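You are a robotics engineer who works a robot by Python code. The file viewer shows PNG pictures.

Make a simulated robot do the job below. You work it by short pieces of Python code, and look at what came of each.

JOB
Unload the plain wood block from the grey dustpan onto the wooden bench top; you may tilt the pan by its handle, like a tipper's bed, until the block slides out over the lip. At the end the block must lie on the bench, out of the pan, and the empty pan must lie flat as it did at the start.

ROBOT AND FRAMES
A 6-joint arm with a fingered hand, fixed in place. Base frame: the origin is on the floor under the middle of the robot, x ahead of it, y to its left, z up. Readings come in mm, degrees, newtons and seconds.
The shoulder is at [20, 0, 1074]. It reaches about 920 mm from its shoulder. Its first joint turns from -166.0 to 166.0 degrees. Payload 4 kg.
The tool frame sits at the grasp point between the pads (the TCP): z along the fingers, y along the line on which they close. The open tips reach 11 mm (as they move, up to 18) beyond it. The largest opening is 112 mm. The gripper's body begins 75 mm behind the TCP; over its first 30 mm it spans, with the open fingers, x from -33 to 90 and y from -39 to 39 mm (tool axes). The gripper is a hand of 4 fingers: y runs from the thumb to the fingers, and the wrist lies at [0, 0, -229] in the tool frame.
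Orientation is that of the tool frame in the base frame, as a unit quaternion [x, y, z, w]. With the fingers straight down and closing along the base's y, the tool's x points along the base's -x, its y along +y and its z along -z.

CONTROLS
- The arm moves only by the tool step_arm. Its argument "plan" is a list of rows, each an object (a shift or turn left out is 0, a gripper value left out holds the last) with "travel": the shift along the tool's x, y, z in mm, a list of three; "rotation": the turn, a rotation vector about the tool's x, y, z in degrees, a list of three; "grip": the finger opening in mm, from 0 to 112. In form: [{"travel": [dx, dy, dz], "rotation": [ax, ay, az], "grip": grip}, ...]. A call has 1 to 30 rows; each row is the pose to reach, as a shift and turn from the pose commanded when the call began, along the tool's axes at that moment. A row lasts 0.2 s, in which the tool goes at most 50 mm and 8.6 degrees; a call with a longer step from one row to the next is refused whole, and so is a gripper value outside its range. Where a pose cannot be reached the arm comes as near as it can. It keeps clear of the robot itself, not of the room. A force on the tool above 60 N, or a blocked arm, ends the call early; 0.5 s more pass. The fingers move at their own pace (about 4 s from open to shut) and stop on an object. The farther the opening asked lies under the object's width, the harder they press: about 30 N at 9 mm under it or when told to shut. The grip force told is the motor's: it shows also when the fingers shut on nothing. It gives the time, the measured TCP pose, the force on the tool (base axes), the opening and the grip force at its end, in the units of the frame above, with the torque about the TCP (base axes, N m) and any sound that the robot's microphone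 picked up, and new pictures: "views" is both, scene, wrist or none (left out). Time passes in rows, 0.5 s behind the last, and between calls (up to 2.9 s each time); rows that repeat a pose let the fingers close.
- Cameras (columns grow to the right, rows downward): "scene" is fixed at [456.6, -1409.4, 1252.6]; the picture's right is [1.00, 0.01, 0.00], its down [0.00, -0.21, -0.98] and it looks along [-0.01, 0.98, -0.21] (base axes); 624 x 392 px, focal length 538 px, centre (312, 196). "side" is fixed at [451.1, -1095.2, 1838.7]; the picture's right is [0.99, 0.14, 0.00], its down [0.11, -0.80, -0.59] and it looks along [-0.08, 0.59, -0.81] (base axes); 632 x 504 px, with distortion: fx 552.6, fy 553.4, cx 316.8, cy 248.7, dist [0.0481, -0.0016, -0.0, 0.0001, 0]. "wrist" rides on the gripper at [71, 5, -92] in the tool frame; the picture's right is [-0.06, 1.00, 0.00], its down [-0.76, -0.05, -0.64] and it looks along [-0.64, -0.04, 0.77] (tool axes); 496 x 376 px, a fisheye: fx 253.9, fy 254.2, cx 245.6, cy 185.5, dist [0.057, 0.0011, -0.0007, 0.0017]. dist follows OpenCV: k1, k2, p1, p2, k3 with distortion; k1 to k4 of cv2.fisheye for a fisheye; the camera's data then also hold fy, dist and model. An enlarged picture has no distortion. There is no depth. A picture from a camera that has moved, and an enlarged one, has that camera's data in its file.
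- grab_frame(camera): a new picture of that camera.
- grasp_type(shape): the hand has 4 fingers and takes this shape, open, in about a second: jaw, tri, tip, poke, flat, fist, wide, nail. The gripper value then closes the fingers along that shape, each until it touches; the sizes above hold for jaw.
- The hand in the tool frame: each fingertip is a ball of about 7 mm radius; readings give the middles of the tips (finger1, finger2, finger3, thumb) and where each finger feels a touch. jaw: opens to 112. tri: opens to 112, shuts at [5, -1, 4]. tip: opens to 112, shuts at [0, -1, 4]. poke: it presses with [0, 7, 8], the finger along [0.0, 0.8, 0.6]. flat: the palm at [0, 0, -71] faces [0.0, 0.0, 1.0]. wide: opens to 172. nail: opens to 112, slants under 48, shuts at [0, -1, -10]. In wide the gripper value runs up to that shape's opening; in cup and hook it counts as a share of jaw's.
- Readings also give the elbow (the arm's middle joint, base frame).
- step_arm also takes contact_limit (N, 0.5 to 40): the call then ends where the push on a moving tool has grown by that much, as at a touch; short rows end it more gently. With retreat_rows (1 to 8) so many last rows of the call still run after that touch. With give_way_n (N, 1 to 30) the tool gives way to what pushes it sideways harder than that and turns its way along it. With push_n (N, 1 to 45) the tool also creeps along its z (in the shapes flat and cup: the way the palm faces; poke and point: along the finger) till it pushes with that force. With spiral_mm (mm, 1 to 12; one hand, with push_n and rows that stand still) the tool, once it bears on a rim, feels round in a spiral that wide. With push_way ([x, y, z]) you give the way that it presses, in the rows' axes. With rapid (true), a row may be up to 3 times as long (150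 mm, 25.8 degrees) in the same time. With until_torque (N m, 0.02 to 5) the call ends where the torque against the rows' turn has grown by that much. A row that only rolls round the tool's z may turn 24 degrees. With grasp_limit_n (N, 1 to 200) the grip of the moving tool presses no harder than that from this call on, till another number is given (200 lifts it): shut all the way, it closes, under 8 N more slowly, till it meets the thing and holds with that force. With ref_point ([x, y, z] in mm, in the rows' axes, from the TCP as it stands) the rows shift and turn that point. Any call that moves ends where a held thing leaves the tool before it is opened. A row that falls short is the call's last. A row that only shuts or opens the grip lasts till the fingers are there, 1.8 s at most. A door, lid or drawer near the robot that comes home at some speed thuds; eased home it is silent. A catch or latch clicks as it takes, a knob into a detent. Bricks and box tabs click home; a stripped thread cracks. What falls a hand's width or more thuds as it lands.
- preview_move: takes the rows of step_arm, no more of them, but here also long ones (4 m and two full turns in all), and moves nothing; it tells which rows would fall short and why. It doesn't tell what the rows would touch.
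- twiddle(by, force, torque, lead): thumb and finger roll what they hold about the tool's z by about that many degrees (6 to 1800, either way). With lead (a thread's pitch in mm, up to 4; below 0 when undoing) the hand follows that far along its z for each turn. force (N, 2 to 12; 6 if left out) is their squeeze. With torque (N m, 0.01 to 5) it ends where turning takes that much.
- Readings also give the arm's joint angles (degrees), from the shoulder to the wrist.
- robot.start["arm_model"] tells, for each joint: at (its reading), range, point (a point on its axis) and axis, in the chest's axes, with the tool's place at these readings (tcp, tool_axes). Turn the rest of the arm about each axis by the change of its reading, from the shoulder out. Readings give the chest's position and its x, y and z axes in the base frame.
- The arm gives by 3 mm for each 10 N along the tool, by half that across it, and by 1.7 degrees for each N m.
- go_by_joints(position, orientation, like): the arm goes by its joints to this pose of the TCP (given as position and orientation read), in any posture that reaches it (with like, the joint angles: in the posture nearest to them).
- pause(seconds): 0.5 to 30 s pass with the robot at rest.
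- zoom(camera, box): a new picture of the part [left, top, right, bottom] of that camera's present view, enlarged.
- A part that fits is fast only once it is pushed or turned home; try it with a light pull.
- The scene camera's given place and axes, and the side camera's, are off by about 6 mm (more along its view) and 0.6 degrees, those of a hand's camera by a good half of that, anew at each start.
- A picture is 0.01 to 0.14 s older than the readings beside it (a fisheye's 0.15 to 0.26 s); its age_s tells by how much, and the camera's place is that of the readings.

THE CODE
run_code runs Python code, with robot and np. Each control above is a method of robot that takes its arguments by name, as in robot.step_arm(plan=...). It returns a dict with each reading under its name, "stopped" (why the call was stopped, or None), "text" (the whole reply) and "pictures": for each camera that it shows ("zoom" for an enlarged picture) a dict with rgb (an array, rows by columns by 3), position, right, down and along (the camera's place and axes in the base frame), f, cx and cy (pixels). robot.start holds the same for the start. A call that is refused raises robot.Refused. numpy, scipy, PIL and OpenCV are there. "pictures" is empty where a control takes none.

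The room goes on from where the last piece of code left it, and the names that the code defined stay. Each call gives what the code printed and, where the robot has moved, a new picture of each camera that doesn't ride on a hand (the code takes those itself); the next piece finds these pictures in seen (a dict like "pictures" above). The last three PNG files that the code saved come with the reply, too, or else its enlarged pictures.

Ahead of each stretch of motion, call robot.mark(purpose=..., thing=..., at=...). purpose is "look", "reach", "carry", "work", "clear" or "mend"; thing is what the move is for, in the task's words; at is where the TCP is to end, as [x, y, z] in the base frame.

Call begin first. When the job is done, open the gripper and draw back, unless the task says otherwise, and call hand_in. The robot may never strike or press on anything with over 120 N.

Request:
begin()

```text
The code runs in /workdir/runs/start0.
t: 0.0
position: [-5.2, -327.2, 1273.3]
orientation: [0.0, 1.0, -0.001, 0.001]
force: [0.0, -0.6, -0.2]
moment: [0.01, 0.0, 0.01]
width: 112.1
finger_force: 0.1
shape: jaw
fingertips: [[19.6, 62.3, 4.8], [-0.1, 61.8, 5.1], [-19.2, 62.1, 4.8], [0.7, -63.2, 3.3]]
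joint angles: [88.3, -0.6, 0.0, 90.3, 26.8, 90.3, 154.9]
elbow: [23.4, -34.6, 1462.1]
chest position: [-0.4, -0.1, 1074.0]
chest axes: [[1.0, -0.0002, 0.0], [0.0002, 1.0, 0.0], [0.0, 0.0, 1.0]]
at 0 s; pictures: scene, side
```

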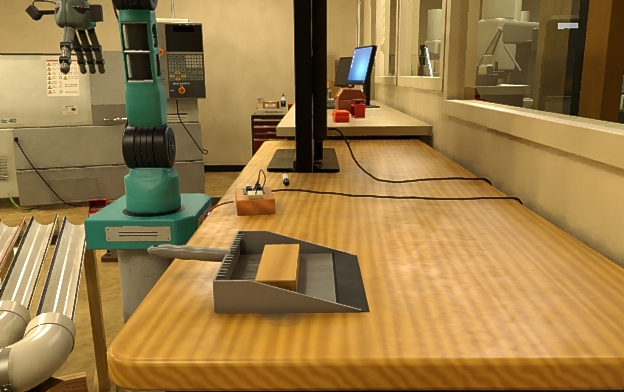

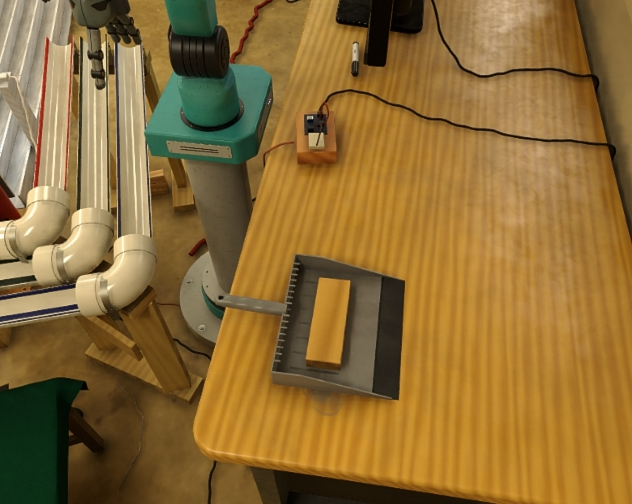

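```python
import json
from PIL import Image
print({k:v for k,v in robot.start.items() if k not in('pictures',)})
print({k:{a:b for a,b in v.items() if a!='rgb'} for k,v in robot.start['pictures'].items()})
z1=robot.zoom(camera='scene',box=[135,200,385,340])
z2=robot.zoom(camera='side',box=[200,240,420,420])
for z,n in((z1,'z1'),(z2,'z2')):
    p=z['pictures']['zoom']; print(p['rgb'].shape,{a:b for a,b in p.items() if a!='rgb'})
    Image.fromarray(p['rgb']).save(n+'.png')
```

```text
{'stopped': None, 'text': 't: 0.0\nposition: [-5.2, -327.2, 1273.3]\norientation: [0.0, 1.0, -0.001, 0.001]\nforce: [0.0, -0.6, -0.2]\nmoment: [0.01, 0.0, 0.01]\nwidth: 112.1\nfinger_force: 0.1\nshape: jaw\nfingertips: [[19.6, 62.3, 4.8], [-0.1, 61.8, 5.1], [-19.2, 62.1, 4.8], [0.7, -63.2, 3.3]]\njoint angles: [88.3, -0.6, 0.0, 90.3, 26.8, 90.3, 154.9]\nelbow: [23.4, -34.6, 1462.1]\nchest position: [-0.4, -0.1, 1074.0]\nchest axes: [[1.0, -0.0002, 0.0], [0.0002, 1.0, 0.0], [0.0, 0.0, 1.0]]', 't': 0.0, 'position': [-5.2, -327.2, 1273.3], 'orientation': [0.0, 1.0, -0.001, 0.001], 'force': [0.0, -0.6, -0.2], 'moment': [0.01, 0.0, 0.01], 'width': 112.1, 'finger_force': 0.1, 'shape': 'jaw', 'fingertips': [[19.6, 62.3, 4.8], [-0.1, 61.8, 5.1], [-19.2, 62.1, 4.8], [0.7, -63.2, 3.3]], 'joint angles': [88.3, -0.6, 0.0, 90.3, 26.8, 90.3, 154.9], 'elbow': [23.4, -34.6, 1462.1], 'chest position': [-0.4, -0.1, 1074.0], 'chest axes': [[1.0, -0.0002, 0.0], [0.0002, 1.0, 0.0], [0.0, 0.0, 1.0]], 'arm_model': {'at': [88.32, -0.63, 0.0, 90.27, 26.75, 90.31, 154.94], 'range': [[-164.0, 164.0], [-84.0, 118.0], [0.0, 0.0], [2.0, 147.0], [-84.0, 84.0], [-115.0, 115.0], [-172.0, 172.0]], 'point': [[20.0, 0.0, -164.7], [20.0, 0.0, 0.0], [20.0, 1.3, 116.5], [21.0, -33.0, 388.9], [27.5, -256.5, 427.5], [-5.4, -326.9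, 428.0], [-5.2, -327.0, 358.0]], 'axis': [[0.0, 0.0, -1.0], [0.9996, 0.0293, 0.0], [0.0, 0.0, 0.0], [0.9996, 0.0293, 0.0], [0.0002, -0.0062, -1.0], [0.9058, -0.4238, 0.0028], [0.0025, -0.0013, -1.0]], 'slides': [False, False, False, False, False, False, False], 'tcp': [-4.8, -327.2, 199.2], 'tool_axes': [[-1.0, 0.0002, -0.0025], [0.0002, 1.0, -0.0013], [0.0025, -0.0013, -1.0]]}}
{'scene': {'position': array([  456.6, -1409.4,  1252.6]), 'right': array([1.    , 0.0093, 0.    ]), 'down': array([ 0.0019, -0.2078, -0.9782]), 'along': array([-0.0091,  0.9781, -0.2078]), 'f': 538.5, 'cx': 312.0, 'cy': 196.0, 'age_s': 0.03}, 'wrist': {'position': array([ -76.2, -322.7, 1365.8]), 'right': array([ 6.380e-02,  9.979e-01, -8.000e-04]), 'down': array([ 0.7629, -0.0482,  0.6448]), 'along': array([ 0.6434, -0.0417, -0.7644]), 'f': 253.9, 'cx': 245.6, 'cy': 185.5, 'fy': 254.2, 'dist': array([ 0.057 ,  0.0011, -0.0007,  0.0017]), 'model': 'fisheye', 'age_s': 0.196}, 'side': {'position': array([  451.1, -1095.2,  1838.7]), 'right': array([0.9907, 0.1361, 0.    ]), 'down': array([ 0.1096, -0.7978, -0.593 ]), 'along': array([-0.0807,  0.5874, -0.8052]), 'f': 552.6, 'cx': 316.8, 'cy': 248.7, 'fy': 553.4, 'dist': array([ 0.0481, -0.0016, -0.    ,  0.0001,  0.    ]), 'model': 'radial', 'age_s': 0.049}}
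(392, 624, 3) {'position': array([  456.6, -1409.4,  1252.6]), 'right': array([1.    , 0.0093, 0.    ]), 'down': array([ 0.0019, -0.2078, -0.9782]), 'along': array([-0.0091,  0.9781, -0.2078]), 'f': 1344.1, 'cx': 441.8, 'cy': 11.3, 'age_s': 0.03}
(504, 632, 3) {'position': array([  451.1, -1095.2,  1838.7]), 'right': array([0.9907, 0.1361, 0.    ]), 'down': array([ 0.1096, -0.7978, -0.593 ]), 'along': array([-0.0807,  0.5874, -0.8052]), 'f': 1556.7, 'cx': 335.0, 'cy': 24.5, 'age_s': 0.049}
at 0 s; pictures: z1.png, z2.png
```

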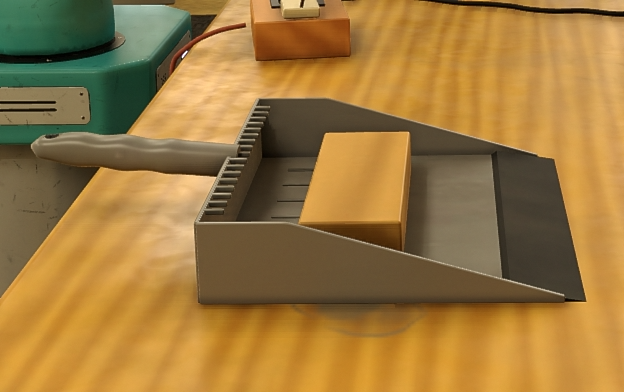

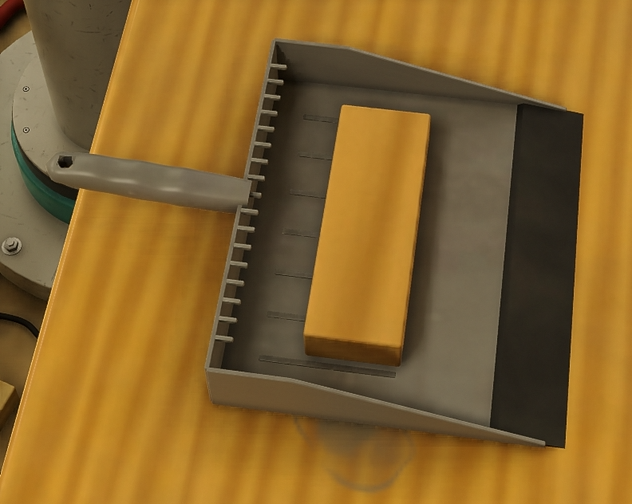

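```python
def ray(p,u,v):
    d=p['right']*(u-p['cx'])/p['f']+p['down']*(v-p['cy'])/p.get('fy',p['f'])+p['along']
    return np.array(p['position']),d/np.linalg.norm(d)
def tri(*rs):
    A=np.zeros((3,3));b=np.zeros(3)
    for o,d in rs:
        M=np.eye(3)-np.outer(d,d);A+=M;b+=M@o
    x=np.linalg.solve(A,b)
    return x,[round(float(np.linalg.norm(np.cross(x-o,d))),1) for o,d in rs]
P1=z1['pictures']['zoom'];P2=z2['pictures']['zoom']
pts={'nbt':((196,223),(206,369)),'nbb':((199,303),(213,403)),'fbt':((259,99),(275,40)),'nl':((586,301),(565,447)),'fl':((554,158),(583,114)),'tip':((31,147),(49,168)),
'b_nl':((300,222),(304,335)),'b_nr':((401,222),(402,347)),'b_fl':((325,132),(342,105)),'b_fr':((410,132),(431,113)),'hole':((52,136),(65,161)),'nsideend':((564,295),(545,441)),'nsideknee':((291,223),(298,381))}
for k,(a,b) in pts.items():
    x,e=tri(ray(P1,*a),ray(P2,*b));print(k,x.round(1),e)
z3=robot.zoom(camera='scene',box=[140,220,244,285])
z4=robot.zoom(camera='side',box=[205,262,310,346])
for z,n in((z3,'z3'),(z4,'z4')):
    p=z['pictures']['zoom']; print(p['rgb'].shape,{a:b for a,b in p.items() if a!='rgb'})
    Image.fromarray(p['rgb']).save(n+'.png')
Image.fromarray(robot.start['pictures']['wrist']['rgb']).save('w0.png')
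```

```text
nbt [ 322.9 -735.3  994.1] [3.2, 3.2]
nbb [ 323.9 -737.2  949.4] [3.9, 3.9]
fbt [ 324.2 -499.   995.8] [4.5, 4.5]
nl [ 533.2 -735.7  950.9] [5.5, 5.5]
fl [ 533.2 -501.5  954.2] [5.8, 5.8]
tip [ 200.1 -618.3  998.3] [4.1, 4.1]
b_nl [ 374.5 -700.6  981.6] [3.7, 3.7]
b_nr [ 432.1 -700.2  981.7] [4.9, 4.9]
b_fl [ 374.1 -536.   983.3] [4.8, 4.8]
b_fr [ 432.2 -533.9  982.9] [5.3, 5.3]
hole [ 211.6 -615.2 1004.5] [3.1, 3.1]
nsideend [ 521.3 -734.9  954. ] [5.3, 5.3]
nsideknee [ 375.2 -735.5  994.4] [4.9, 4.9]
(392, 624, 3) {'position': array([  456.6, -1409.4,  1252.6]), 'right': array([1.    , 0.0093, 0.    ]), 'down': array([ 0.0019, -0.2078, -0.9782]), 'along': array([-0.0091,  0.9781, -0.2078]), 'f': 3231.0, 'cx': 1032.0, 'cy': -143.0, 'age_s': 0.03}
(504, 632, 3) {'position': array([  451.1, -1095.2,  1838.7]), 'right': array([0.9907, 0.1361, 0.    ]), 'down': array([ 0.1096, -0.7978, -0.593 ]), 'along': array([-0.0807,  0.5874, -0.8052]), 'f': 3326.3, 'cx': 672.0, 'cy': -79.8, 'age_s': 0.049}
at 0 s; pictures: z3.png, z4.png, w0.png
```

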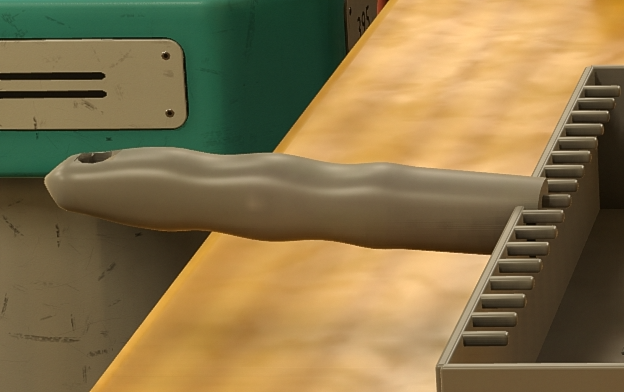

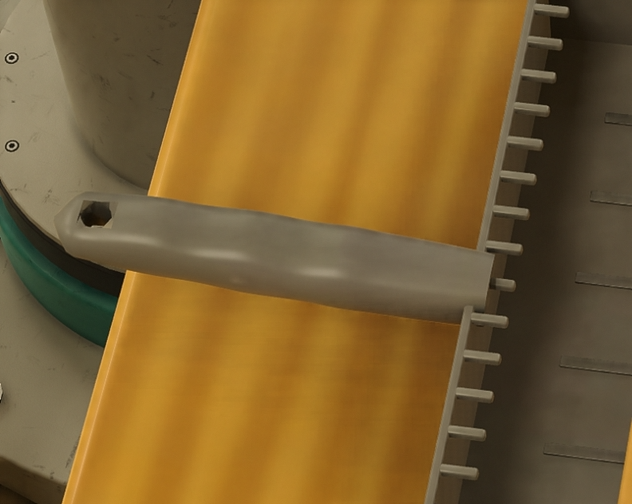

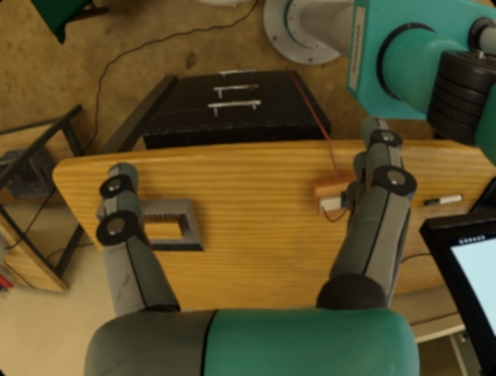

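```python
from scipy.spatial.transform import Rotation as Rot, Slerp
from scipy.optimize import least_squares
P3=z3['pictures']['zoom'];P4=z4['pictures']['zoom']
def onplane(p,u,v,ax,val):
    o,d=ray(p,u,v);return o+d*(val-o[ax])/d[ax]
print('tip',tri(ray(P3,45,180),ray(P4,55,222)))
for u,v1,v2 in((100,150,217),(170,147,230),(280,153,241),(380,163,249),(480,173,253)):
    a=onplane(P3,u,v1,1,-618);b=onplane(P3,u,v2,1,-618);print('scene',((a+b)/2).round(1),np.linalg.norm(a-b)*np.cos(np.radians(18)))
for (a,b) in(((150,196),(140,273)),((250,212),(240,292)),((360,229),(350,308)),((460,247),(450,322))):
    oa,da=ray(P4,*a);ob,db=ray(P4,*b);c=onplane(P4,(a[0]+b[0])/2,(a[1]+b[1])/2,1,-618)
    print('side',c.round(1),np.linalg.norm(da-db)*np.linalg.norm(c-oa))
print('edge',[onplane(P4,*q,2,950).round(0) for q in((200,0),(63,503))],[onplane(P3,*q,2,950).round(0) for q in((392,0),(92,391))])
am=robot.start['arm_model'];chest=np.array(robot.start['chest position'])
def fk(q,full=False):
    R=np.eye(3);t=np.zeros(3);ps=[]
    for i in range(7):
        a=np.array(am['axis'][i]);p=np.array(am['point'][i]);ps.append(R@p+t+chest)
        if np.linalg.norm(a)<.5: continue
        Ri=Rot.from_rotvec(a/np.linalg.norm(a)*np.radians(q[i]-am['at'][i])).as_matrix()
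        t=t+R@(p-Ri@p);R=R@Ri
    P=R@np.array(am['tcp'])+t+chest;RR=R@np.array(am['tool_axes']).T
    return (P,RR,ps) if full else (P,RR)
idx=[0,1,3,4,5,6];rg=np.array(am['range'])[idx]
def ik(P,R,q0):
    def f(x):
        q=np.zeros(7);q[idx]=x;p,r=fk(q);return np.r_[p-P,Rot.from_matrix(r@R.T).as_rotvec()*300]
    s=least_squares(f,np.clip(np.array(q0)[idx],rg[:,0]+.01,rg[:,1]-.01),bounds=(rg[:,0],rg[:,1]))
    q=np.zeros(7);q[idx]=s.x;return q,np.linalg.norm(s.fun)
Rx=lambda a:Rot.from_euler('x',a,degrees=True).as_matrix()
Ry=lambda a:Rot.from_euler('y',a,degrees=True).as_matrix()
Rz=lambda a:Rot.from_euler('z',a,degrees=True).as_matrix()
Rd=np.diag([-1.,1,-1])
L=np.array([533,-618,951.]);G=np.array([255,-618,994.])
for phi in(0,30,40,45,50,55,60):
    Rg=Ry(5)@Rx(-phi)@Rd;q=am['at'];print('phi',phi,Rg[:,2].round(2))
    for th,dx in((0,0),(10,70),(25,70),(35,70),(42,70),(35,0)):
        q,e=ik(L+[dx,0,0]+Ry(th)@(G-L),Ry(th)@Rg,q);print('  ',th,dx,q.round(0),round(e,1))
```

```text
tip (array([ 198.99271761, -616.9597966 ,  998.76373959]), [3.3, 3.3])
scene [ 210.  -618.   998.3] 17.119424735885385
scene [ 228. -618.  997.] 21.21169549707641
scene [ 256.2 -618.   994.8] 22.499059223160984
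scene [ 281.8 -618.   992.5] 22.000914698702765
scene [ 307.4 -618.   990.7] 20.47356637031881
side [ 229.9 -618.  1000.7] 22.5691271245831
side [ 259.4 -618.   997.5] 23.43583700324354
side [ 292.  -618.   995.6] 23.118378274570805
side [ 321.6 -618.   993.3] 21.951596127333687
edge [array([ 214., -500.,  950.]), array([ 214., -682.,  950.])] [array([ 207., -244.,  950.]), array([ 211., -639.,  950.])]
phi 0 [-0.09  0.   -1.  ]
   0 0 [ 64.  63.   0.  33.  34.  83. 172.] 11.2
   10 70 [ 55.  59.   0.  39.  43.  77. 172.] 77.7
   25 70 [ 47.  55.   0.  42.  69.  66. 151.] 152.0
   35 70 [ 42.  57.   0.  39.  84.  56. 137.] 199.6
   42 70 [ 40.  56.   0.  41.  84.  51. 137.] 232.5
   35 0 [ 46.  54.   0.  43.  84.  55. 135.] 169.7
phi 30 [-0.08 -0.5  -0.86]
   0 0 [ 57.  58.   0.  46.  42.  54. 172.] 66.0
   10 70 [ 48.  57.   0.  44.  52.  51. 169.] 0.0
   25 70 [ 42.  61.   0.  31.  76.  46. 142.] 57.5
   35 70 [ 38.  62.   0.  28.  82.  39. 132.] 99.0
   42 70 [ 36.  62.   0.  29.  84.  34. 128.] 127.6
   35 0 [ 42.  60.   0.  31.  84.  40. 129.] 65.0
phi 40 [-0.07 -0.64 -0.76]
   0 0 [ 55.  58.   0.  48.  45.  45. 172.] 92.2
   10 70 [ 46.  56.   0.  50.  52.  40. 172.] 22.5
   25 70 [ 40.  63.   0.  28.  75.  40. 142.] 25.7
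   35 70 [ 37.  63.   0.  26.  80.  34. 132.] 65.2
   42 70 [ 35.  64.   0.  24.  83.  29. 126.] 92.5
   35 0 [ 41.  62.   0.  27.  83.  35. 128.] 30.1
phi 45 [-0.06 -0.71 -0.7 ]
   0 0 [ 54.  58.   0.  49.  46.  41. 172.] 105.4
   10 70 [ 45.  57.   0.  50.  53.  36. 172.] 35.4
   25 70 [ 40.  64.   0.  26.  75.  37. 142.] 9.9
   35 70 [ 37.  64.   0.  25.  79.  31. 133.] 48.4
   42 70 [ 35.  65.   0.  23.  81.  27. 126.] 75.1
   35 0 [ 41.  63.   0.  25.  81.  33. 129.] 12.8
phi 50 [-0.06 -0.77 -0.64]
   0 0 [ 53.  59.   0.  49.  48.  37. 172.] 118.5
   10 70 [ 45.  57.   0.  51.  54.  32. 172.] 48.4
   25 70 [ 40.  59.   0.  42.  67.  30. 154.] 0.0
   35 70 [ 36.  65.   0.  23.  78.  29. 133.] 31.7
   42 70 [ 34.  65.   0.  22.  80.  24. 127.] 57.7
   35 0 [ 40.  57.   0.  40.  74.  28. 140.] 0.0
phi 55 [-0.05 -0.82 -0.57]
   0 0 [ 72.  39.   0. 106.   2. -19. 172.] 121.2
   10 70 [ 44.  58.   0.  51.  55.  27. 172.] 61.2
   25 70 [ 39.  54.   0.  56.  61.  22. 165.] 0.0
   35 70 [ 36.  66.   0.  22.  77.  26. 134.] 15.1
   42 70 [ 34.  66.   0.  21.  78.  22. 127.] 40.5
   35 0 [ 40.  51.   0.  57.  67.  20. 153.] 0.0
phi 60 [-0.04 -0.87 -0.5 ]
   0 0 [ 73.  40.   0. 110.   0. -30. 172.] 118.9
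   10 70 [ 43.  59.   0.  50.  56.  23. 172.] 73.9
   25 70 [ 39.  51.   0.  65.  58.  14. 171.] 0.0
   35 70 [ 36.  64.   0.  29.  73.  22. 139.] 0.0
   42 70 [ 34.  67.   0.  20.  77.  20. 127.] 23.4
   35 0 [ 41.  48.   0.  67.  63.  12. 159.] 0.0
at 0 s; pictures: none, as the robot has not moved
```

```python
Rf=np.diag([1.,-1,-1])
for gx in (245,260):
  G=np.array([gx,-618,995.])
  for phi in(45,50,55,60):
    Rg=Ry(4.5)@Rx(-phi)@Rf;q=[60,40,0,80,30,30,30];print('gx',gx,'phi',phi,Rg[:,2].round(2))
    for th,dx in((0,0),(10,75),(25,75),(30,75),(35,75),(40,75),(35,0)):
        q,e=ik(L+[dx,0,0]+Ry(th)@(G-L),Ry(th)@Rg,q);ps=fk(q,True)[2];print('  ',th,dx,q.round(0),round(e,1),ps[3].round(0),ps[5].round(0))
z5=robot.zoom(camera='scene',box=[285,245,389,318])
Image.fromarray(z5['pictures']['zoom']['rgb']).save('z5.png')
z6=robot.zoom(camera='scene',box=[20,0,160,88])
Image.fromarray(z6['pictures']['zoom']['rgb']).save('z6.png')
z7=robot.zoom(camera='side',box=[50,0,176,100])
Image.fromarray(z7['pictures']['zoom']['rgb']).save('z7.png')
```

```text
gx 245 phi 45 [-0.06 -0.71 -0.7 ]
   0 0 [59. 41.  0. 95. 24.  4. 19.] 0.0 [ 166. -242. 1343.] [ 258. -456. 1156.]
   10 75 [47. 47.  0. 72. 42. 23.  7.] 0.0 [ 232. -228. 1309.] [ 373. -456. 1201.]
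   25 75 [ 40.  64.   0.  26.  75.  38. -38.] 8.6 [ 299. -235. 1213.] [ 437. -450. 1250.]
   30 75 [ 38.  63.   0.  26.  77.  35. -43.] 28.3 [ 305. -227. 1214.] [ 446. -436. 1256.]
   35 75 [ 37.  63.   0.  25.  79.  32. -47.] 48.0 [ 311. -219. 1214.] [ 455. -422. 1259.]
   40 75 [ 35.  64.   0.  24.  81.  28. -52.] 67.6 [ 317. -211. 1212.] [ 464. -409. 1260.]
   35 0 [ 41.  62.   0.  26.  81.  33. -52.] 10.3 [ 291. -237. 1225.] [ 416. -448. 1273.]
gx 245 phi 50 [-0.05 -0.77 -0.64]
   0 0 [58. 41.  0. 99. 27. -4. 21.] 0.0 [ 171. -240. 1342.] [ 257. -443. 1142.]
   10 75 [46. 47.  0. 78. 42. 15. 10.] 0.0 [ 232. -223. 1314.] [ 369. -443. 1187.]
   25 75 [ 40.  57.   0.  44.  66.  30. -24.] 0.0 [ 286. -223. 1252.] [ 438. -443. 1241.]
   30 75 [ 38.  65.   0.  24.  76.  32. -42.] 12.1 [ 309. -226. 1207.] [ 452. -434. 1250.]
   35 75 [ 37.  64.   0.  24.  78.  29. -47.] 31.3 [ 314. -218. 1208.] [ 461. -421. 1254.]
   40 75 [ 35.  65.   0.  23.  79.  26. -52.] 50.4 [ 320. -211. 1207.] [ 470. -409. 1256.]
   35 0 [ 41.  55.   0.  44.  72.  27. -37.] 0.0 [ 276. -223. 1267.] [ 416. -443. 1266.]
gx 245 phi 55 [-0.05 -0.82 -0.57]
   0 0 [ 57.  42.   0. 102.  30. -11.  24.] 0.0 [ 177. -240. 1339.] [ 255. -431. 1126.]
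   10 75 [46. 46.  0. 82. 43.  8. 13.] 0.0 [ 233. -219. 1316.] [ 365. -431. 1171.]
   25 75 [ 40.  53.   0.  57.  61.  22. -15.] 0.0 [ 274. -212. 1280.] [ 430. -431. 1227.]
   30 75 [ 38.  60.   0.  37.  70.  26. -32.] 0.0 [ 300. -218. 1236.] [ 455. -431. 1241.]
   35 75 [ 36.  65.   0.  22.  77.  26. -47.] 14.7 [ 317. -218. 1202.] [ 466. -421. 1248.]
   40 75 [ 35.  65.   0.  22.  78.  23. -51.] 33.3 [ 322. -211. 1202.] [ 474. -409. 1251.]
   35 0 [ 41.  49.   0.  59.  66.  20. -27.] 0.0 [ 260. -210. 1299.] [ 406. -431. 1254.]
gx 245 phi 60 [-0.04 -0.87 -0.5 ]
   0 0 [ 56.  43.   0. 105.  33. -19.  27.] 0.0 [ 184. -242. 1333.] [ 254. -420. 1109.]
   10 75 [45. 46.  0. 86. 44.  0. 16.] 0.0 [ 236. -217. 1316.] [ 361. -420. 1155.]
   25 75 [40. 50.  0. 65. 58. 14. -9.] 0.0 [ 268. -206. 1294.] [ 422. -420. 1212.]
   30 75 [ 38.  54.   0.  54.  64.  17. -21.] 0.0 [ 285. -207. 1271.] [ 445. -420. 1227.]
   35 75 [ 36.  63.   0.  31.  73.  22. -40.] 0.0 [ 313. -213. 1219.] [ 470. -420. 1241.]
   40 75 [ 35.  66.   0.  21.  76.  21. -51.] 16.4 [ 325. -211. 1195.] [ 479. -410. 1245.]
   35 0 [ 41.  46.   0.  68.  62.  12. -20.] 0.0 [ 250. -202. 1315.] [ 395. -420. 1241.]
gx 260 phi 45 [-0.06 -0.71 -0.7 ]
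   0 0 [57. 42.  0. 93. 26.  6. 19.] 0.0 [ 175. -242. 1339.] [ 273. -456. 1156.]
   10 75 [46. 49.  0. 69. 43. 25.  6.] 0.0 [ 241. -229. 1299.] [ 387. -456. 1198.]
   25 75 [ 39.  65.   0.  26.  74.  37. -37.] 13.9 [ 303. -233. 1207.] [ 446. -446. 1242.]
   30 75 [ 38.  64.   0.  25.  77.  34. -41.] 33.1 [ 309. -225. 1209.] [ 454. -432. 1247.]
   35 75 [ 36.  64.   0.  25.  79.  31. -46.] 52.3 [ 315. -217. 1208.] [ 462. -419. 1250.]
   40 75 [ 35.  65.   0.  24.  80.  28. -51.] 71.5 [ 321. -209. 1206.] [ 471. -407. 1250.]
   35 0 [ 40.  63.   0.  26.  81.  33. -50.] 14.0 [ 296. -235. 1219.] [ 425. -445. 1263.]
gx 260 phi 50 [-0.05 -0.77 -0.64]
   0 0 [56. 42.  0. 97. 28. -2. 21.] 0.0 [ 179. -239. 1338.] [ 272. -443. 1142.]
   10 75 [45. 48.  0. 75. 43. 17. 10.] 0.0 [ 241. -224. 1305.] [ 384. -443. 1184.]
   25 75 [ 39.  62.   0.  33.  70.  32. -30.] 0.0 [ 301. -227. 1222.] [ 452. -443. 1234.]
   30 75 [ 37.  65.   0.  24.  76.  31. -41.] 17.1 [ 313. -224. 1201.] [ 460. -431. 1241.]
   35 75 [ 36.  65.   0.  23.  77.  29. -46.] 35.8 [ 318. -216. 1202.] [ 468. -418. 1244.]
   40 75 [ 34.  66.   0.  23.  79.  26. -51.] 54.4 [ 324. -209. 1201.] [ 476. -407. 1246.]
   35 0 [ 40.  59.   0.  37.  75.  28. -41.] 0.0 [ 288. -226. 1245.] [ 428. -443. 1257.]
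gx 260 phi 55 [-0.05 -0.82 -0.57]
   0 0 [ 55.  43.   0. 100.  31. -10.  24.] 0.0 [ 186. -239. 1334.] [ 270. -431. 1126.]
   10 75 [45. 48.  0. 79. 44.  9. 13.] 0.0 [ 242. -220. 1308.] [ 380. -431. 1169.]
   25 75 [ 39.  55.   0.  52.  62.  23. -17.] 0.0 [ 285. -214. 1264.] [ 444. -431. 1220.]
   30 75 [ 37.  67.   0.  23.  75.  28. -40.] 1.3 [ 317. -223. 1194.] [ 467. -430. 1233.]
   35 75 [ 36.  66.   0.  22.  76.  26. -45.] 19.4 [ 321. -216. 1195.] [ 474. -418. 1238.]
   40 75 [ 34.  66.   0.  21.  77.  23. -50.] 37.5 [ 326. -209. 1195.] [ 481. -407. 1241.]
   35 0 [ 40.  52.   0.  56.  67.  20. -27.] 0.0 [ 270. -212. 1285.] [ 418. -431. 1245.]
gx 260 phi 60 [-0.04 -0.87 -0.5 ]
   0 0 [ 54.  44.   0. 103.  34. -17.  28.] 0.0 [ 193. -240. 1328.] [ 269. -420. 1109.]
   10 75 [44. 48.  0. 83. 45.  2. 16.] 0.0 [ 245. -217. 1307.] [ 375. -420. 1153.]
   25 75 [ 39.  53.   0.  62.  59.  15. -10.] 0.0 [ 278. -208. 1280.] [ 435. -420. 1206.]
   30 75 [ 37.  57.   0.  49.  65.  18. -23.] 0.0 [ 296. -209. 1254.] [ 458. -420. 1220.]
   35 75 [ 35.  68.   0.  21.  75.  23. -45.] 3.2 [ 324. -216. 1188.] [ 479. -418. 1231.]
   40 75 [ 34.  67.   0.  20.  76.  21. -50.] 20.7 [ 329. -209. 1188.] [ 486. -407. 1235.]
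   35 0 [ 40.  48.   0.  66.  63.  13. -20.] 0.0 [ 260. -204. 1304.] [ 407. -420. 1232.]
at 0 s; pictures: z5.png, z6.png, z7.png
```

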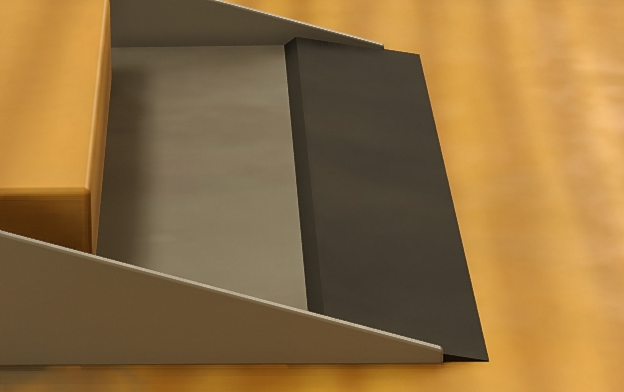

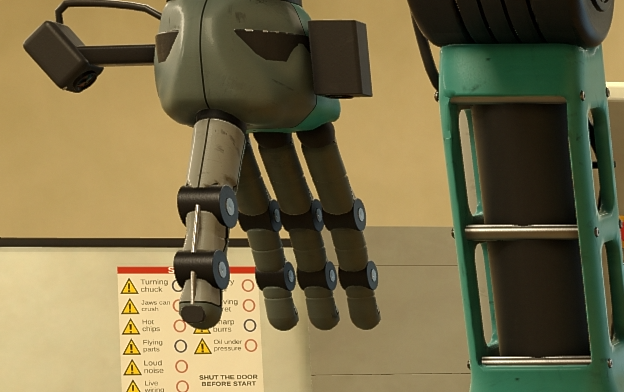

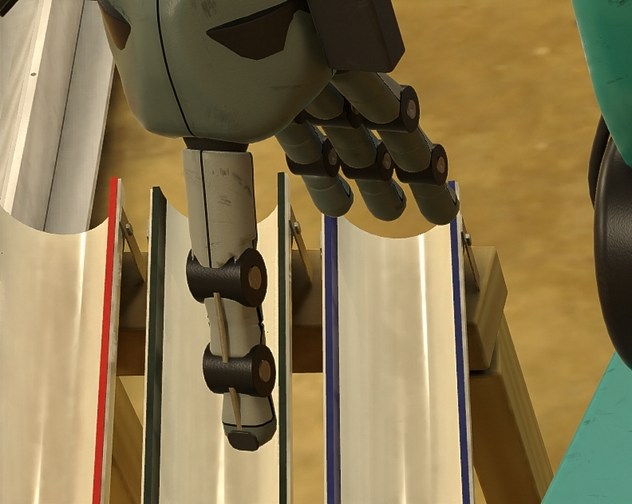

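```python
def Rgrasp(phi,beta): return Ry(4.5)@Rx(-phi)@Rf@Ry(beta)
G=np.array([248,-618,995.])
for phi in(60,65,70,75):
  for beta in (0,15,25):
    Rg=Rgrasp(phi,beta);q0,e=ik(G,Rg,[60,40,0,80,30,30,30]);out=[]
    for dx in(75,40,0):
        q=q0
        for th in range(10,76,2):
            q2,e=ik(L+[dx,0,0]+Ry(th)@(G-L),Ry(th)@Rg,q)
            if e>.5:break
            q=q2
        out.append(th-2)
    print(phi,beta,Rg[:,2].round(2),q0.round(0),out,'cam',(G+Rg@[71,5,-92]).round(0))
def proj(p,X):
    d=np.array(X)-p['position'];z=d@p['along'];return np.array([p['cx']+p['f']*(d@p['right'])/z,p['cy']+p.get('fy',p['f'])*(d@p['down'])/z])
def pose(r): return np.array(r['position']),Rot.from_quat(r['orientation']).as_matrix()
p0,R0=pose(robot.start)
for z in(z6,z7):
    print([proj(z['pictures']['zoom'],p0+R0@np.array(t)).round(0) for t in robot.start['fingertips']])
```

```text
60 0 [-0.04 -0.87 -0.5 ] [ 55.  43.   0. 104.  33. -18.  27.] [34, 40, 46] cam [ 323. -541. 1040.]
60 15 [ 0.22 -0.84 -0.5 ] [ 66.  40.   0. 110.   9. -29.  13.] [40, 44, 50] cam [ 297. -528. 1049.]
60 25 [ 0.39 -0.78 -0.48] [ 74.  40.   0. 110. -10. -30.  -1.] [42, 46, 50] cam [ 278. -522. 1054.]
65 0 [-0.03 -0.91 -0.42] [ 54.  45.   0. 106.  38. -25.  31.] [40, 44, 52] cam [ 322. -537. 1033.]
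65 15 [ 0.23 -0.88 -0.43] [ 65.  41.   0. 112.  12. -37.  14.] [44, 48, 54] cam [ 297. -523. 1041.]
65 25 [ 0.39 -0.82 -0.41] [ 74.  41.   0. 112. -11. -38.  -4.] [46, 50, 54] cam [ 278. -517. 1045.]
70 0 [-0.03 -0.94 -0.34] [ 53.  47.   0. 108.  43. -31.  36.] [44, 50, 56] cam [ 322. -533. 1025.]
70 15 [ 0.23 -0.91 -0.35] [ 64.  43.   0. 113.  15. -44.  15.] [48, 52, 58] cam [ 296. -519. 1033.]
70 25 [ 0.4  -0.85 -0.34] [ 74.  43.   0. 114. -12. -46.  -8.] [50, 54, 58] cam [ 277. -513. 1036.]
75 0 [-0.02 -0.97 -0.26] [ 52.  50.   0. 109.  50. -37.  43.] [48, 56, 62] cam [ 321. -530. 1018.]
75 15 [ 0.24 -0.93 -0.27] [ 63.  45.   0. 115.  19. -52.  18.] [52, 58, 62] cam [ 295. -516. 1024.]
75 25 [ 0.4  -0.88 -0.27] [ 75.  45.   0. 115. -15. -53. -12.] [54, 58, 62] cam [ 276. -510. 1027.]
[array([293., 329.]), array([335., 330.]), array([376., 329.]), array([211., 320.])]
[array([316., 175.]), array([370., 181.]), array([423., 184.]), array([235., 397.])]
at 0 s; pictures: none, as the robot has not moved
```

```python
def corr(p,X,uv):
    ds=np.mean([ray(p,*u)[1] for u in uv],0);ds/=np.linalg.norm(ds)
    dt=np.mean([(x-p['position'])/np.linalg.norm(x-p['position']) for x in X],0);dt/=np.linalg.norm(dt)
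    return Rot.from_rotvec(np.cross(ds,dt)).as_matrix()
X=[p0+R0@np.array(t) for t in robot.start['fingertips'][:3]]
Cs=corr(z6['pictures']['zoom'],X,[(283,315),(323,315),(364,315)])
Cd=corr(z7['pictures']['zoom'],X,[(334,198),(386,202),(438,206)])
def cray(p,C,u,v):
    o,d=ray(p,u,v);return o,C@d
for k,(a,b) in pts.items():
    x,e=tri(cray(P1,Cs,*a),cray(P2,Cd,*b));print(k,x.round(1),e)
cmd=[p0.copy(),R0.copy()]
def rows(poses,grips=None):
    out=[]
    for i,(P,R) in enumerate(poses):
        r={'travel':(cmd[1].T@(P-cmd[0])).tolist(),'rotation':np.degrees(Rot.from_matrix(cmd[1].T@R).as_rotvec()).tolist()}
        if grips is not None:r['grip']=float(grips[i] if np.ndim(grips) else grips)
        out.append(r)
    return out
def prof(n,k=3):
    v=np.minimum(1,np.minimum(np.arange(1,n+1),np.arange(n,0,-1))/(k+1));return np.cumsum(v)/v.sum()
Rg=Rgrasp(70,12);G=np.array([249,-612,991.]);Pre=G-65*Rg[:,2]
rv=Rot.from_matrix(R0.T@Rg).as_rotvec();print(np.degrees(rv),np.degrees(np.linalg.norm(rv)))
path=[(p0+s*(Pre-p0),R0@Rot.from_rotvec(rv*s).as_matrix()) for s in prof(24)]
q=am['at']
for P,R in path[::2]+path[-1:]:
    q,e=ik(P,R,q);ps=fk(q,True)[2];print(P.round(0),q.round(0),round(e,1),ps[4].round(0),ps[5].round(0))
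print(robot.preview_move(plan=rows(path,48))['text'])
```

```text
nbt [ 320.2 -725.9  986.6] [0.4, 0.4]
nbb [ 320.9 -727.4  941. ] [0.1, 0.1]
fbt [ 321.2 -484.8  986.9] [0.1, 0.1]
nl [ 533.3 -726.6  942.7] [1.4, 1.4]
fl [ 533.6 -487.9  944.6] [1.1, 1.1]
tip [ 195.3 -606.3  990.1] [0.1, 0.1]
b_nl [ 372.4 -690.7  973.8] [0.2, 0.2]
b_nr [ 430.8 -690.5  973.9] [0.9, 0.9]
b_fl [ 372.  -522.8  974.4] [0.4, 0.4]
b_fr [ 430.9 -520.8  974. ] [0.9, 0.9]
hole [ 207.  -603.4  996.5] [0.8, 0.8]
nsideend [ 521.1 -725.8  945.8] [1.2, 1.2]
nsideknee [ 373.1 -726.3  987. ] [1.2, 1.2]
[ -9.04020978 -96.96170339 139.95202717] 170.49887749659368
[  -2. -330. 1270.] [ 82.   5.   0.  85.  66.  91. 123.] 0.0 [  59. -289. 1498.] [  -7. -330. 1499.]
[  12. -343. 1255.] [ 83.  11.   0.  78.  84.  97. 113.] 8.5 [  60. -332. 1488.] [ -16. -349. 1488.]
[  35. -365. 1230.] [ 86.  17.   0.  73.  84. 106. 123.] 34.4 [  46. -371. 1473.] [ -30. -385. 1473.]
[  58. -386. 1205.] [ 88.  23.   0.  67.  84. 113. 133.] 65.9 [  33. -409. 1455.] [ -44. -420. 1455.]
[  81. -408. 1181.] [ 87.  29.   0.  59.  84. 115. 149.] 104.7 [  46. -441. 1444.] [ -30. -453. 1444.]
[ 104. -429. 1156.] [ 84.  36.   0.  47.  84. 115. 166.] 147.4 [  71. -471. 1434.] [  -5. -487. 1435.]
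[ 128. -450. 1131.] [ 84.  43.   0.  37.  84. 115. 172.] 193.6 [  70. -504. 1407.] [  -6. -520. 1409.]
[ 151. -472. 1106.] [ 86.  50.   0.  29.  84. 115. 172.] 257.5 [  59. -533. 1373.] [ -17. -547. 1375.]
[ 174. -493. 1082.] [ 87.  58.   0.  19.  84. 115. 172.] 330.2 [  51. -558. 1335.] [ -25. -570. 1337.]
[ 197. -515. 1057.] [ 87.  67.   0.   7.  84. 115. 172.] 407.1 [  47. -575. 1292.] [ -30. -587. 1294.]
[ 220. -536. 1032.] [ 88.  72.   0.   2.  84. 115. 172.] 486.6 [  38. -584. 1260.] [ -39. -595. 1263.]
[ 234. -550. 1017.] [ 89.  73.   0.   2.  84. 115. 172.] 537.8 [  29. -589. 1246.] [ -48. -598. 1248.]
[ 237. -552. 1014.] [ 89.  73.   0.   2.  84. 115. 172.] 548.2 [  27. -590. 1243.] [ -50. -599. 1245.]
would fall short: row 3, 4, 5, 6, 7, 8, 9, 10, 11, 12, 13, 14, 15, 16, 17, 18, 19, 20, 21, 22, 23, 24 (row 3: joint 4 at its end (1 is at the shoulder); short by 14.0 mm and 5.0 degrees; another posture of the arm reaches the last pose)
fingertips at the last pose, as now bent (base frame): [[262.0, -574.0, 1070.0], [243.0, -578.0, 1070.0], [225.0, -582.0, 1070.0], [234.0, -533.0, 953.0]]
at 0 s; pictures: scene, side
```

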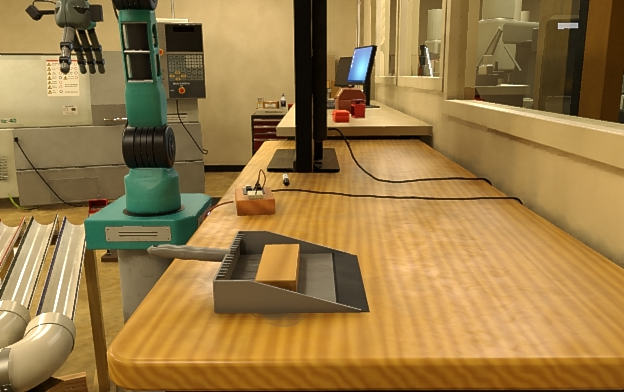

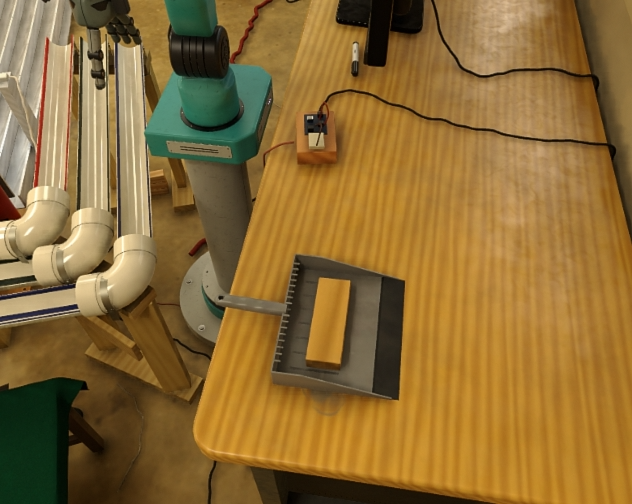

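```python
G=np.array([246,-606,987.]);Pre=G-65*Rg[:,2]
qp,e=ik(Pre,Rg,[64,43,0,113,15,-44,15]);print(qp.round(1),e)
qs=np.array(am['at'])
path=[]
for s in prof(25):
    q=qs+s*(qp-qs);P,R,ps=fk(q,True);path.append((P,Rot.from_matrix(R).as_matrix()))
prev=(p0,R0)
for P,R in path:
    print(P.round(0),(P+R@[85,5,-92]).round(0),round(np.linalg.norm(P-prev[0])),round(np.degrees(Rot.from_matrix(prev[1].T@R).magnitude()),1));prev=(P,R)
print(robot.preview_move(plan=rows(path,44))['text'])
print('box',[ (lambda o,d:(o+d*(942-o[2])/d[2]).round(0))(*cray(P1,Cs,*u)) for u in((257,60),(351,57))])
```

```text
[ 56.3  37.4   0.  127.8  32.7 -48.4  33.5] 3.791505185985683e-13
[  -6. -333. 1269.] [ -90. -330. 1361.] 8 1.9
[  -7. -345. 1259.] [ -89. -344. 1354.] 15 3.8
[  -8. -362. 1246.] [ -86. -366. 1344.] 22 5.8
[  -9. -384. 1228.] [ -80. -394. 1331.] 28 7.9
[  -8. -405. 1211.] [ -72. -420. 1318.] 27 8.1
[  -7. -425. 1195.] [ -62. -445. 1306.] 26 8.2
[  -4. -444. 1179.] [ -48. -467. 1294.] 25 8.3
[   0. -462. 1164.] [ -33. -488. 1282.] 24 8.5
[   6. -479. 1150.] [ -15. -506. 1271.] 23 8.6
[  13. -495. 1137.] [   5. -522. 1259.] 22 8.7
[  21. -510. 1124.] [  26. -534. 1246.] 21 8.8
[  31. -523. 1111.] [  49. -544. 1234.] 21 8.9
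[  43. -535. 1100.] [  74. -551. 1220.] 20 9.0
[  56. -546. 1089.] [  99. -554. 1206.] 20 9.0
[  70. -555. 1079.] [ 124. -554. 1192.] 20 9.1
[  86. -562. 1069.] [ 149. -552. 1176.] 20 9.1
[ 103. -567. 1060.] [ 174. -546. 1160.] 20 9.1
[ 121. -570. 1051.] [ 198. -537. 1144.] 20 9.1
[ 140. -571. 1042.] [ 221. -525. 1126.] 21 9.1
[ 160. -569. 1034.] [ 242. -511. 1109.] 22 9.1
[ 181. -566. 1027.] [ 262. -495. 1091.] 22 9.1
[ 202. -560. 1020.] [ 279. -477. 1073.] 23 9.0
[ 218. -554. 1015.] [ 291. -462. 1059.] 18 6.7
[ 229. -549. 1011.] [ 298. -452. 1051.] 12 4.5
[ 234. -546. 1010.] [ 301. -447. 1046.] 6 2.2
would fall short: row 23, 24, 25 (row 23: joint 6 at its end (1 is at the shoulder); short by 10.0 mm and 192.0 degrees; another posture of the arm reaches the last pose)
fingertips at the last pose, as now bent (base frame): [[259.0, -568.0, 1066.0], [240.0, -572.0, 1066.0], [222.0, -576.0, 1066.0], [231.0, -527.0, 949.0]]
box [array([ 278., -197.,  942.]), array([ 365., -185.,  942.])]
at 0 s; pictures: scene, side
```

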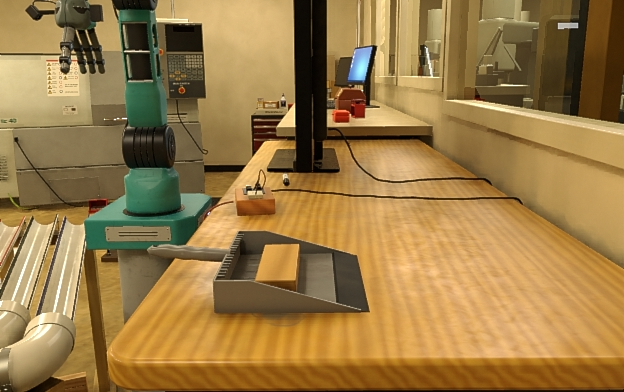

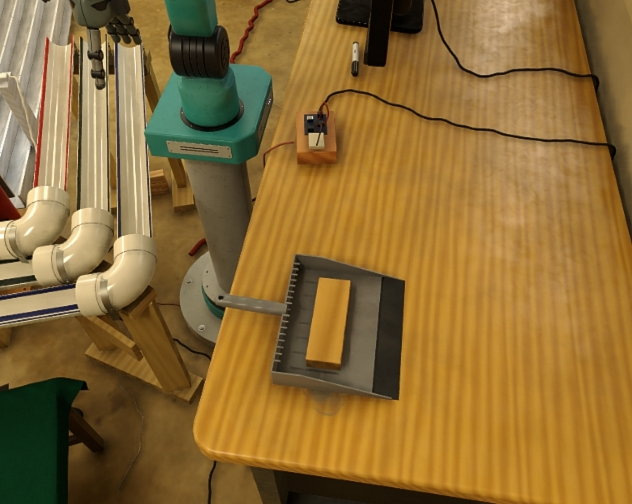

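```python
def rows(poses,grips=None):
    out=[];pv=np.zeros(3)
    for i,(P,R) in enumerate(poses):
        v=np.degrees(Rot.from_matrix(cmd[1].T@R).as_rotvec());n=np.linalg.norm(v)
        if n>90:
            v2=v*(n-360)/n
            if np.linalg.norm(v2-pv)<np.linalg.norm(v-pv):v=v2
        pv=v
        r={'travel':(cmd[1].T@(P-cmd[0])).tolist(),'rotation':v.tolist()}
        if grips is not None:r['grip']=float(grips[i] if np.ndim(grips) else grips)
        out.append(r)
    return out
path=[]
for s in prof(28):
    P,R=fk(qs+s*(qp-qs));Pl=p0+s*(Pre-p0)
    path.append((0.65*Pl+0.35*P,Rot.from_matrix(R).as_matrix()))
path[-1]=(Pre,Rg)
q=qs;prev=(p0,R0)
for P,R in path:
    q,e=ik(P,R,q);ps=fk(q,True)[2];print(P.round(0),q.round(0),round(e,1),ps[5].round(0),round(np.degrees(Rot.from_matrix(prev[1].T@R).magnitude()),1));prev=(P,R)
print(robot.preview_move(plan=rows(path,44))['text'])
```

```text
[  -4. -330. 1270.] [ 86.   0.   0.  90.  37.  89. 146.] 0.0 [  -2. -328. 1499.] 1.6
[-1.000e+00 -3.370e+02  1.264e+03] [ 85.   0.   0.  91.  32.  87. 148.] 0.0 [   6. -331. 1492.] 3.4
[   3. -346. 1255.] [ 83.   0.   0.  93.  32.  83. 146.] 0.0 [  17. -334. 1483.] 5.1
[   9. -359. 1242.] [ 81.   1.   0.  95.  32.  78. 142.] 0.0 [  32. -338. 1469.] 6.9
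[  15. -371. 1230.] [ 78.   2.   0.  97.  33.  73. 138.] 0.0 [  47. -341. 1455.] 7.0
[  22. -383. 1218.] [ 76.   2.   0.  99.  34.  68. 134.] 0.0 [  62. -343. 1440.] 7.2
[  29. -395. 1206.] [ 74.   3.   0. 101.  34.  62. 130.] 0.0 [  76. -345. 1425.] 7.3
[  36. -407. 1195.] [ 71.   4.   0. 103.  35.  57. 126.] 0.0 [  90. -347. 1409.] 7.4
[  44. -418. 1183.] [ 69.   5.   0. 105.  35.  52. 121.] 0.0 [ 103. -347. 1393.] 7.5
[  52. -429. 1172.] [ 67.   6.   0. 107.  35.  47. 117.] 0.0 [ 116. -348. 1376.] 7.6
[  60. -439. 1161.] [ 66.   7.   0. 109.  36.  42. 113.] 0.0 [ 128. -347. 1359.] 7.7
[  69. -450. 1150.] [ 64.   9.   0. 111.  36.  36. 109.] 0.0 [ 139. -347. 1342.] 7.7
[  78. -460. 1139.] [ 62.  10.   0. 113.  36.  31. 104.] 0.0 [ 149. -345. 1324.] 7.8
[  87. -469. 1129.] [ 61.  12.   0. 115.  37.  26. 100.] 0.0 [ 159. -344. 1307.] 7.9
[  97. -478. 1119.] [ 60.  13.   0. 116.  37.  20.  95.] 0.0 [ 167. -342. 1289.] 7.9
[ 108. -487. 1108.] [ 58.  15.   0. 118.  37.  14.  91.] 0.0 [ 174. -341. 1271.] 8.0
[ 118. -495. 1098.] [ 57.  17.   0. 120.  37.   9.  86.] 0.0 [ 181. -339. 1253.] 8.0
[ 129. -503. 1089.] [ 56.  19.   0. 121.  38.   3.  82.] 0.0 [ 186. -337. 1235.] 8.0
[ 141. -511. 1079.] [ 56.  21.   0. 123.  38.  -3.  77.] 0.0 [ 190. -335. 1217.] 8.0
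[ 153. -517. 1069.] [ 55.  23.   0. 124.  38.  -9.  72.] 0.0 [ 194. -334. 1200.] 8.0
[ 165. -523. 1060.] [ 55.  25.   0. 125.  38. -15.  67.] 0.0 [ 196. -332. 1182.] 8.0
[ 177. -529. 1050.] [ 55.  27.   0. 126.  38. -21.  62.] 0.0 [ 197. -332. 1165.] 8.0
[ 190. -534. 1041.] [ 55.  30.   0. 127.  37. -27.  57.] 0.0 [ 197. -332. 1147.] 8.0
[ 202. -538. 1032.] [ 55.  32.   0. 127.  37. -33.  51.] 0.0 [ 197. -332. 1131.] 8.0
[ 215. -542. 1023.] [ 55.  34.   0. 128.  36. -39.  45.] 0.0 [ 196. -333. 1114.] 7.9
[ 225. -544. 1016.] [ 56.  36.   0. 128.  35. -44.  39.] 0.0 [ 194. -334. 1102.] 5.9
[ 231. -546. 1012.] [ 56.  37.   0. 128.  33. -47.  36.] 0.0 [ 193. -335. 1094.] 3.9
[ 234. -546. 1010.] [ 56.  37.   0. 128.  33. -48.  34.] 0.0 [ 193. -336. 1090.] 2.0
every row is in reach
fingertips at the last pose, as now bent (base frame): [[259.0, -568.0, 1066.0], [240.0, -572.0, 1066.0], [222.0, -576.0, 1066.0], [231.0, -527.0, 949.0]]
at 0 s; pictures: scene, side
```

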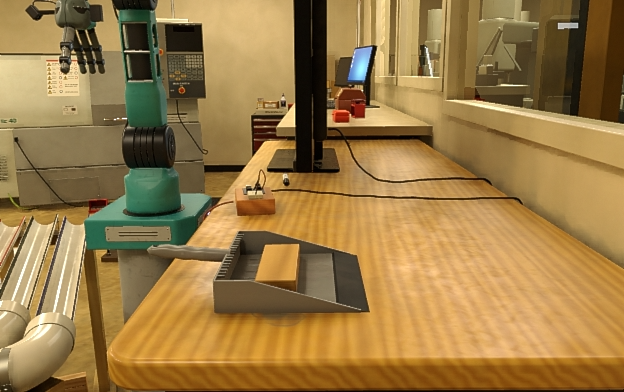

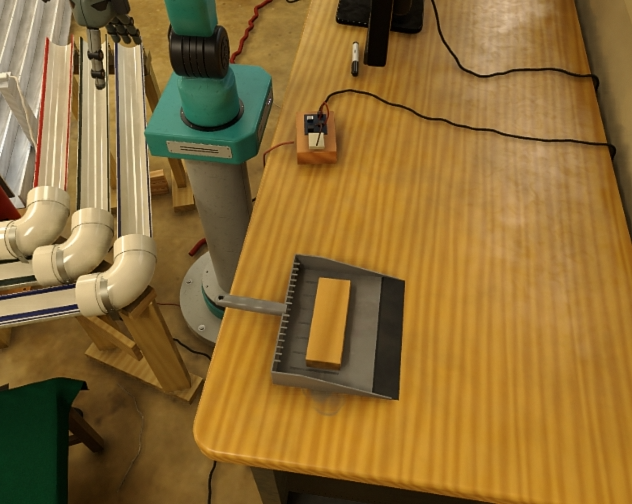

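```python
def go(poses,grips=None,**kw):
    r=robot.step_arm(plan=rows(poses,grips),**kw)
    if r['stopped'] is None: cmd[0],cmd[1]=poses[-1][0].copy(),poses[-1][1].copy()
    else: cmd[0],cmd[1]=pose(r)
    print(r['text'],'\nstopped:',r['stopped']);return r
robot.mark(purpose='reach',thing='dustpan handle',at=G.tolist())
r=go(path,38,views='wrist')
p1,R1=pose(r);print(p1-Pre,np.degrees(Rot.from_matrix(R1@Rg.T).as_rotvec()))
W1=r['pictures']['wrist'];Image.fromarray(W1['rgb']).resize((992,752),Image.LANCZOS).save('w1.png')
za=robot.zoom(camera='scene',box=[130,195,254,273])['pictures']['zoom'];Image.fromarray(za['rgb']).save('za.png')
zb=robot.zoom(camera='side',box=[200,235,310,323])['pictures']['zoom'];Image.fromarray(zb['rgb']).save('zb.png')
def cproj(p,C,X): return proj(p,p['position']+C.T@(np.array(X)-p['position']))
for p,C in((za,Cs),(zb,Cd)):
    print([cproj(p,C,p1+R1@np.array(t)).round(0) for t in r['fingertips']],cproj(p,C,G).round(0))
```

```text
t: 6.0
position: [234.6, -546.3, 1010.4]
orientation: [0.818, 0.081, 0.052, 0.567]
force: [0.7, 0.6, 0.6]
moment: [0.01, 0.0, -0.06]
width: 37.9
finger_force: 0.1
shape: jaw
fingertips: [[18.9, 25.3, 4.5], [0.2, 24.7, 3.9], [-19.3, 24.7, 4.6], [0.2, -27.0, 3.9]]
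joint angles: [56.2, 37.4, 0.0, 127.8, 33.0, -48.0, 33.8]
elbow: [169.7, -222.0, 1362.2]
joints allow a turn about the tool's z of: [140.0, -200.0]
chest position: [-0.4, -0.1, 1074.0]
chest axes: [[1.0, 0.0, 0.0], [0.0, 1.0, 0.0], [0.0, 0.0, 1.0]] 
stopped: None
[ 0.36646754 -0.04527536  0.66121564] [ 0.0923164   0.07245726 -0.22635264]
[array([313., 107.]), array([254., 109.]), array([192., 113.]), array([263., 236.])] [252. 288.]
[array([297., 183.]), array([236., 184.]), array([173., 189.]), array([254., 223.])] [247. 394.]
at 6 s; pictures: scene, side, w1.png, za.png, zb.png
```

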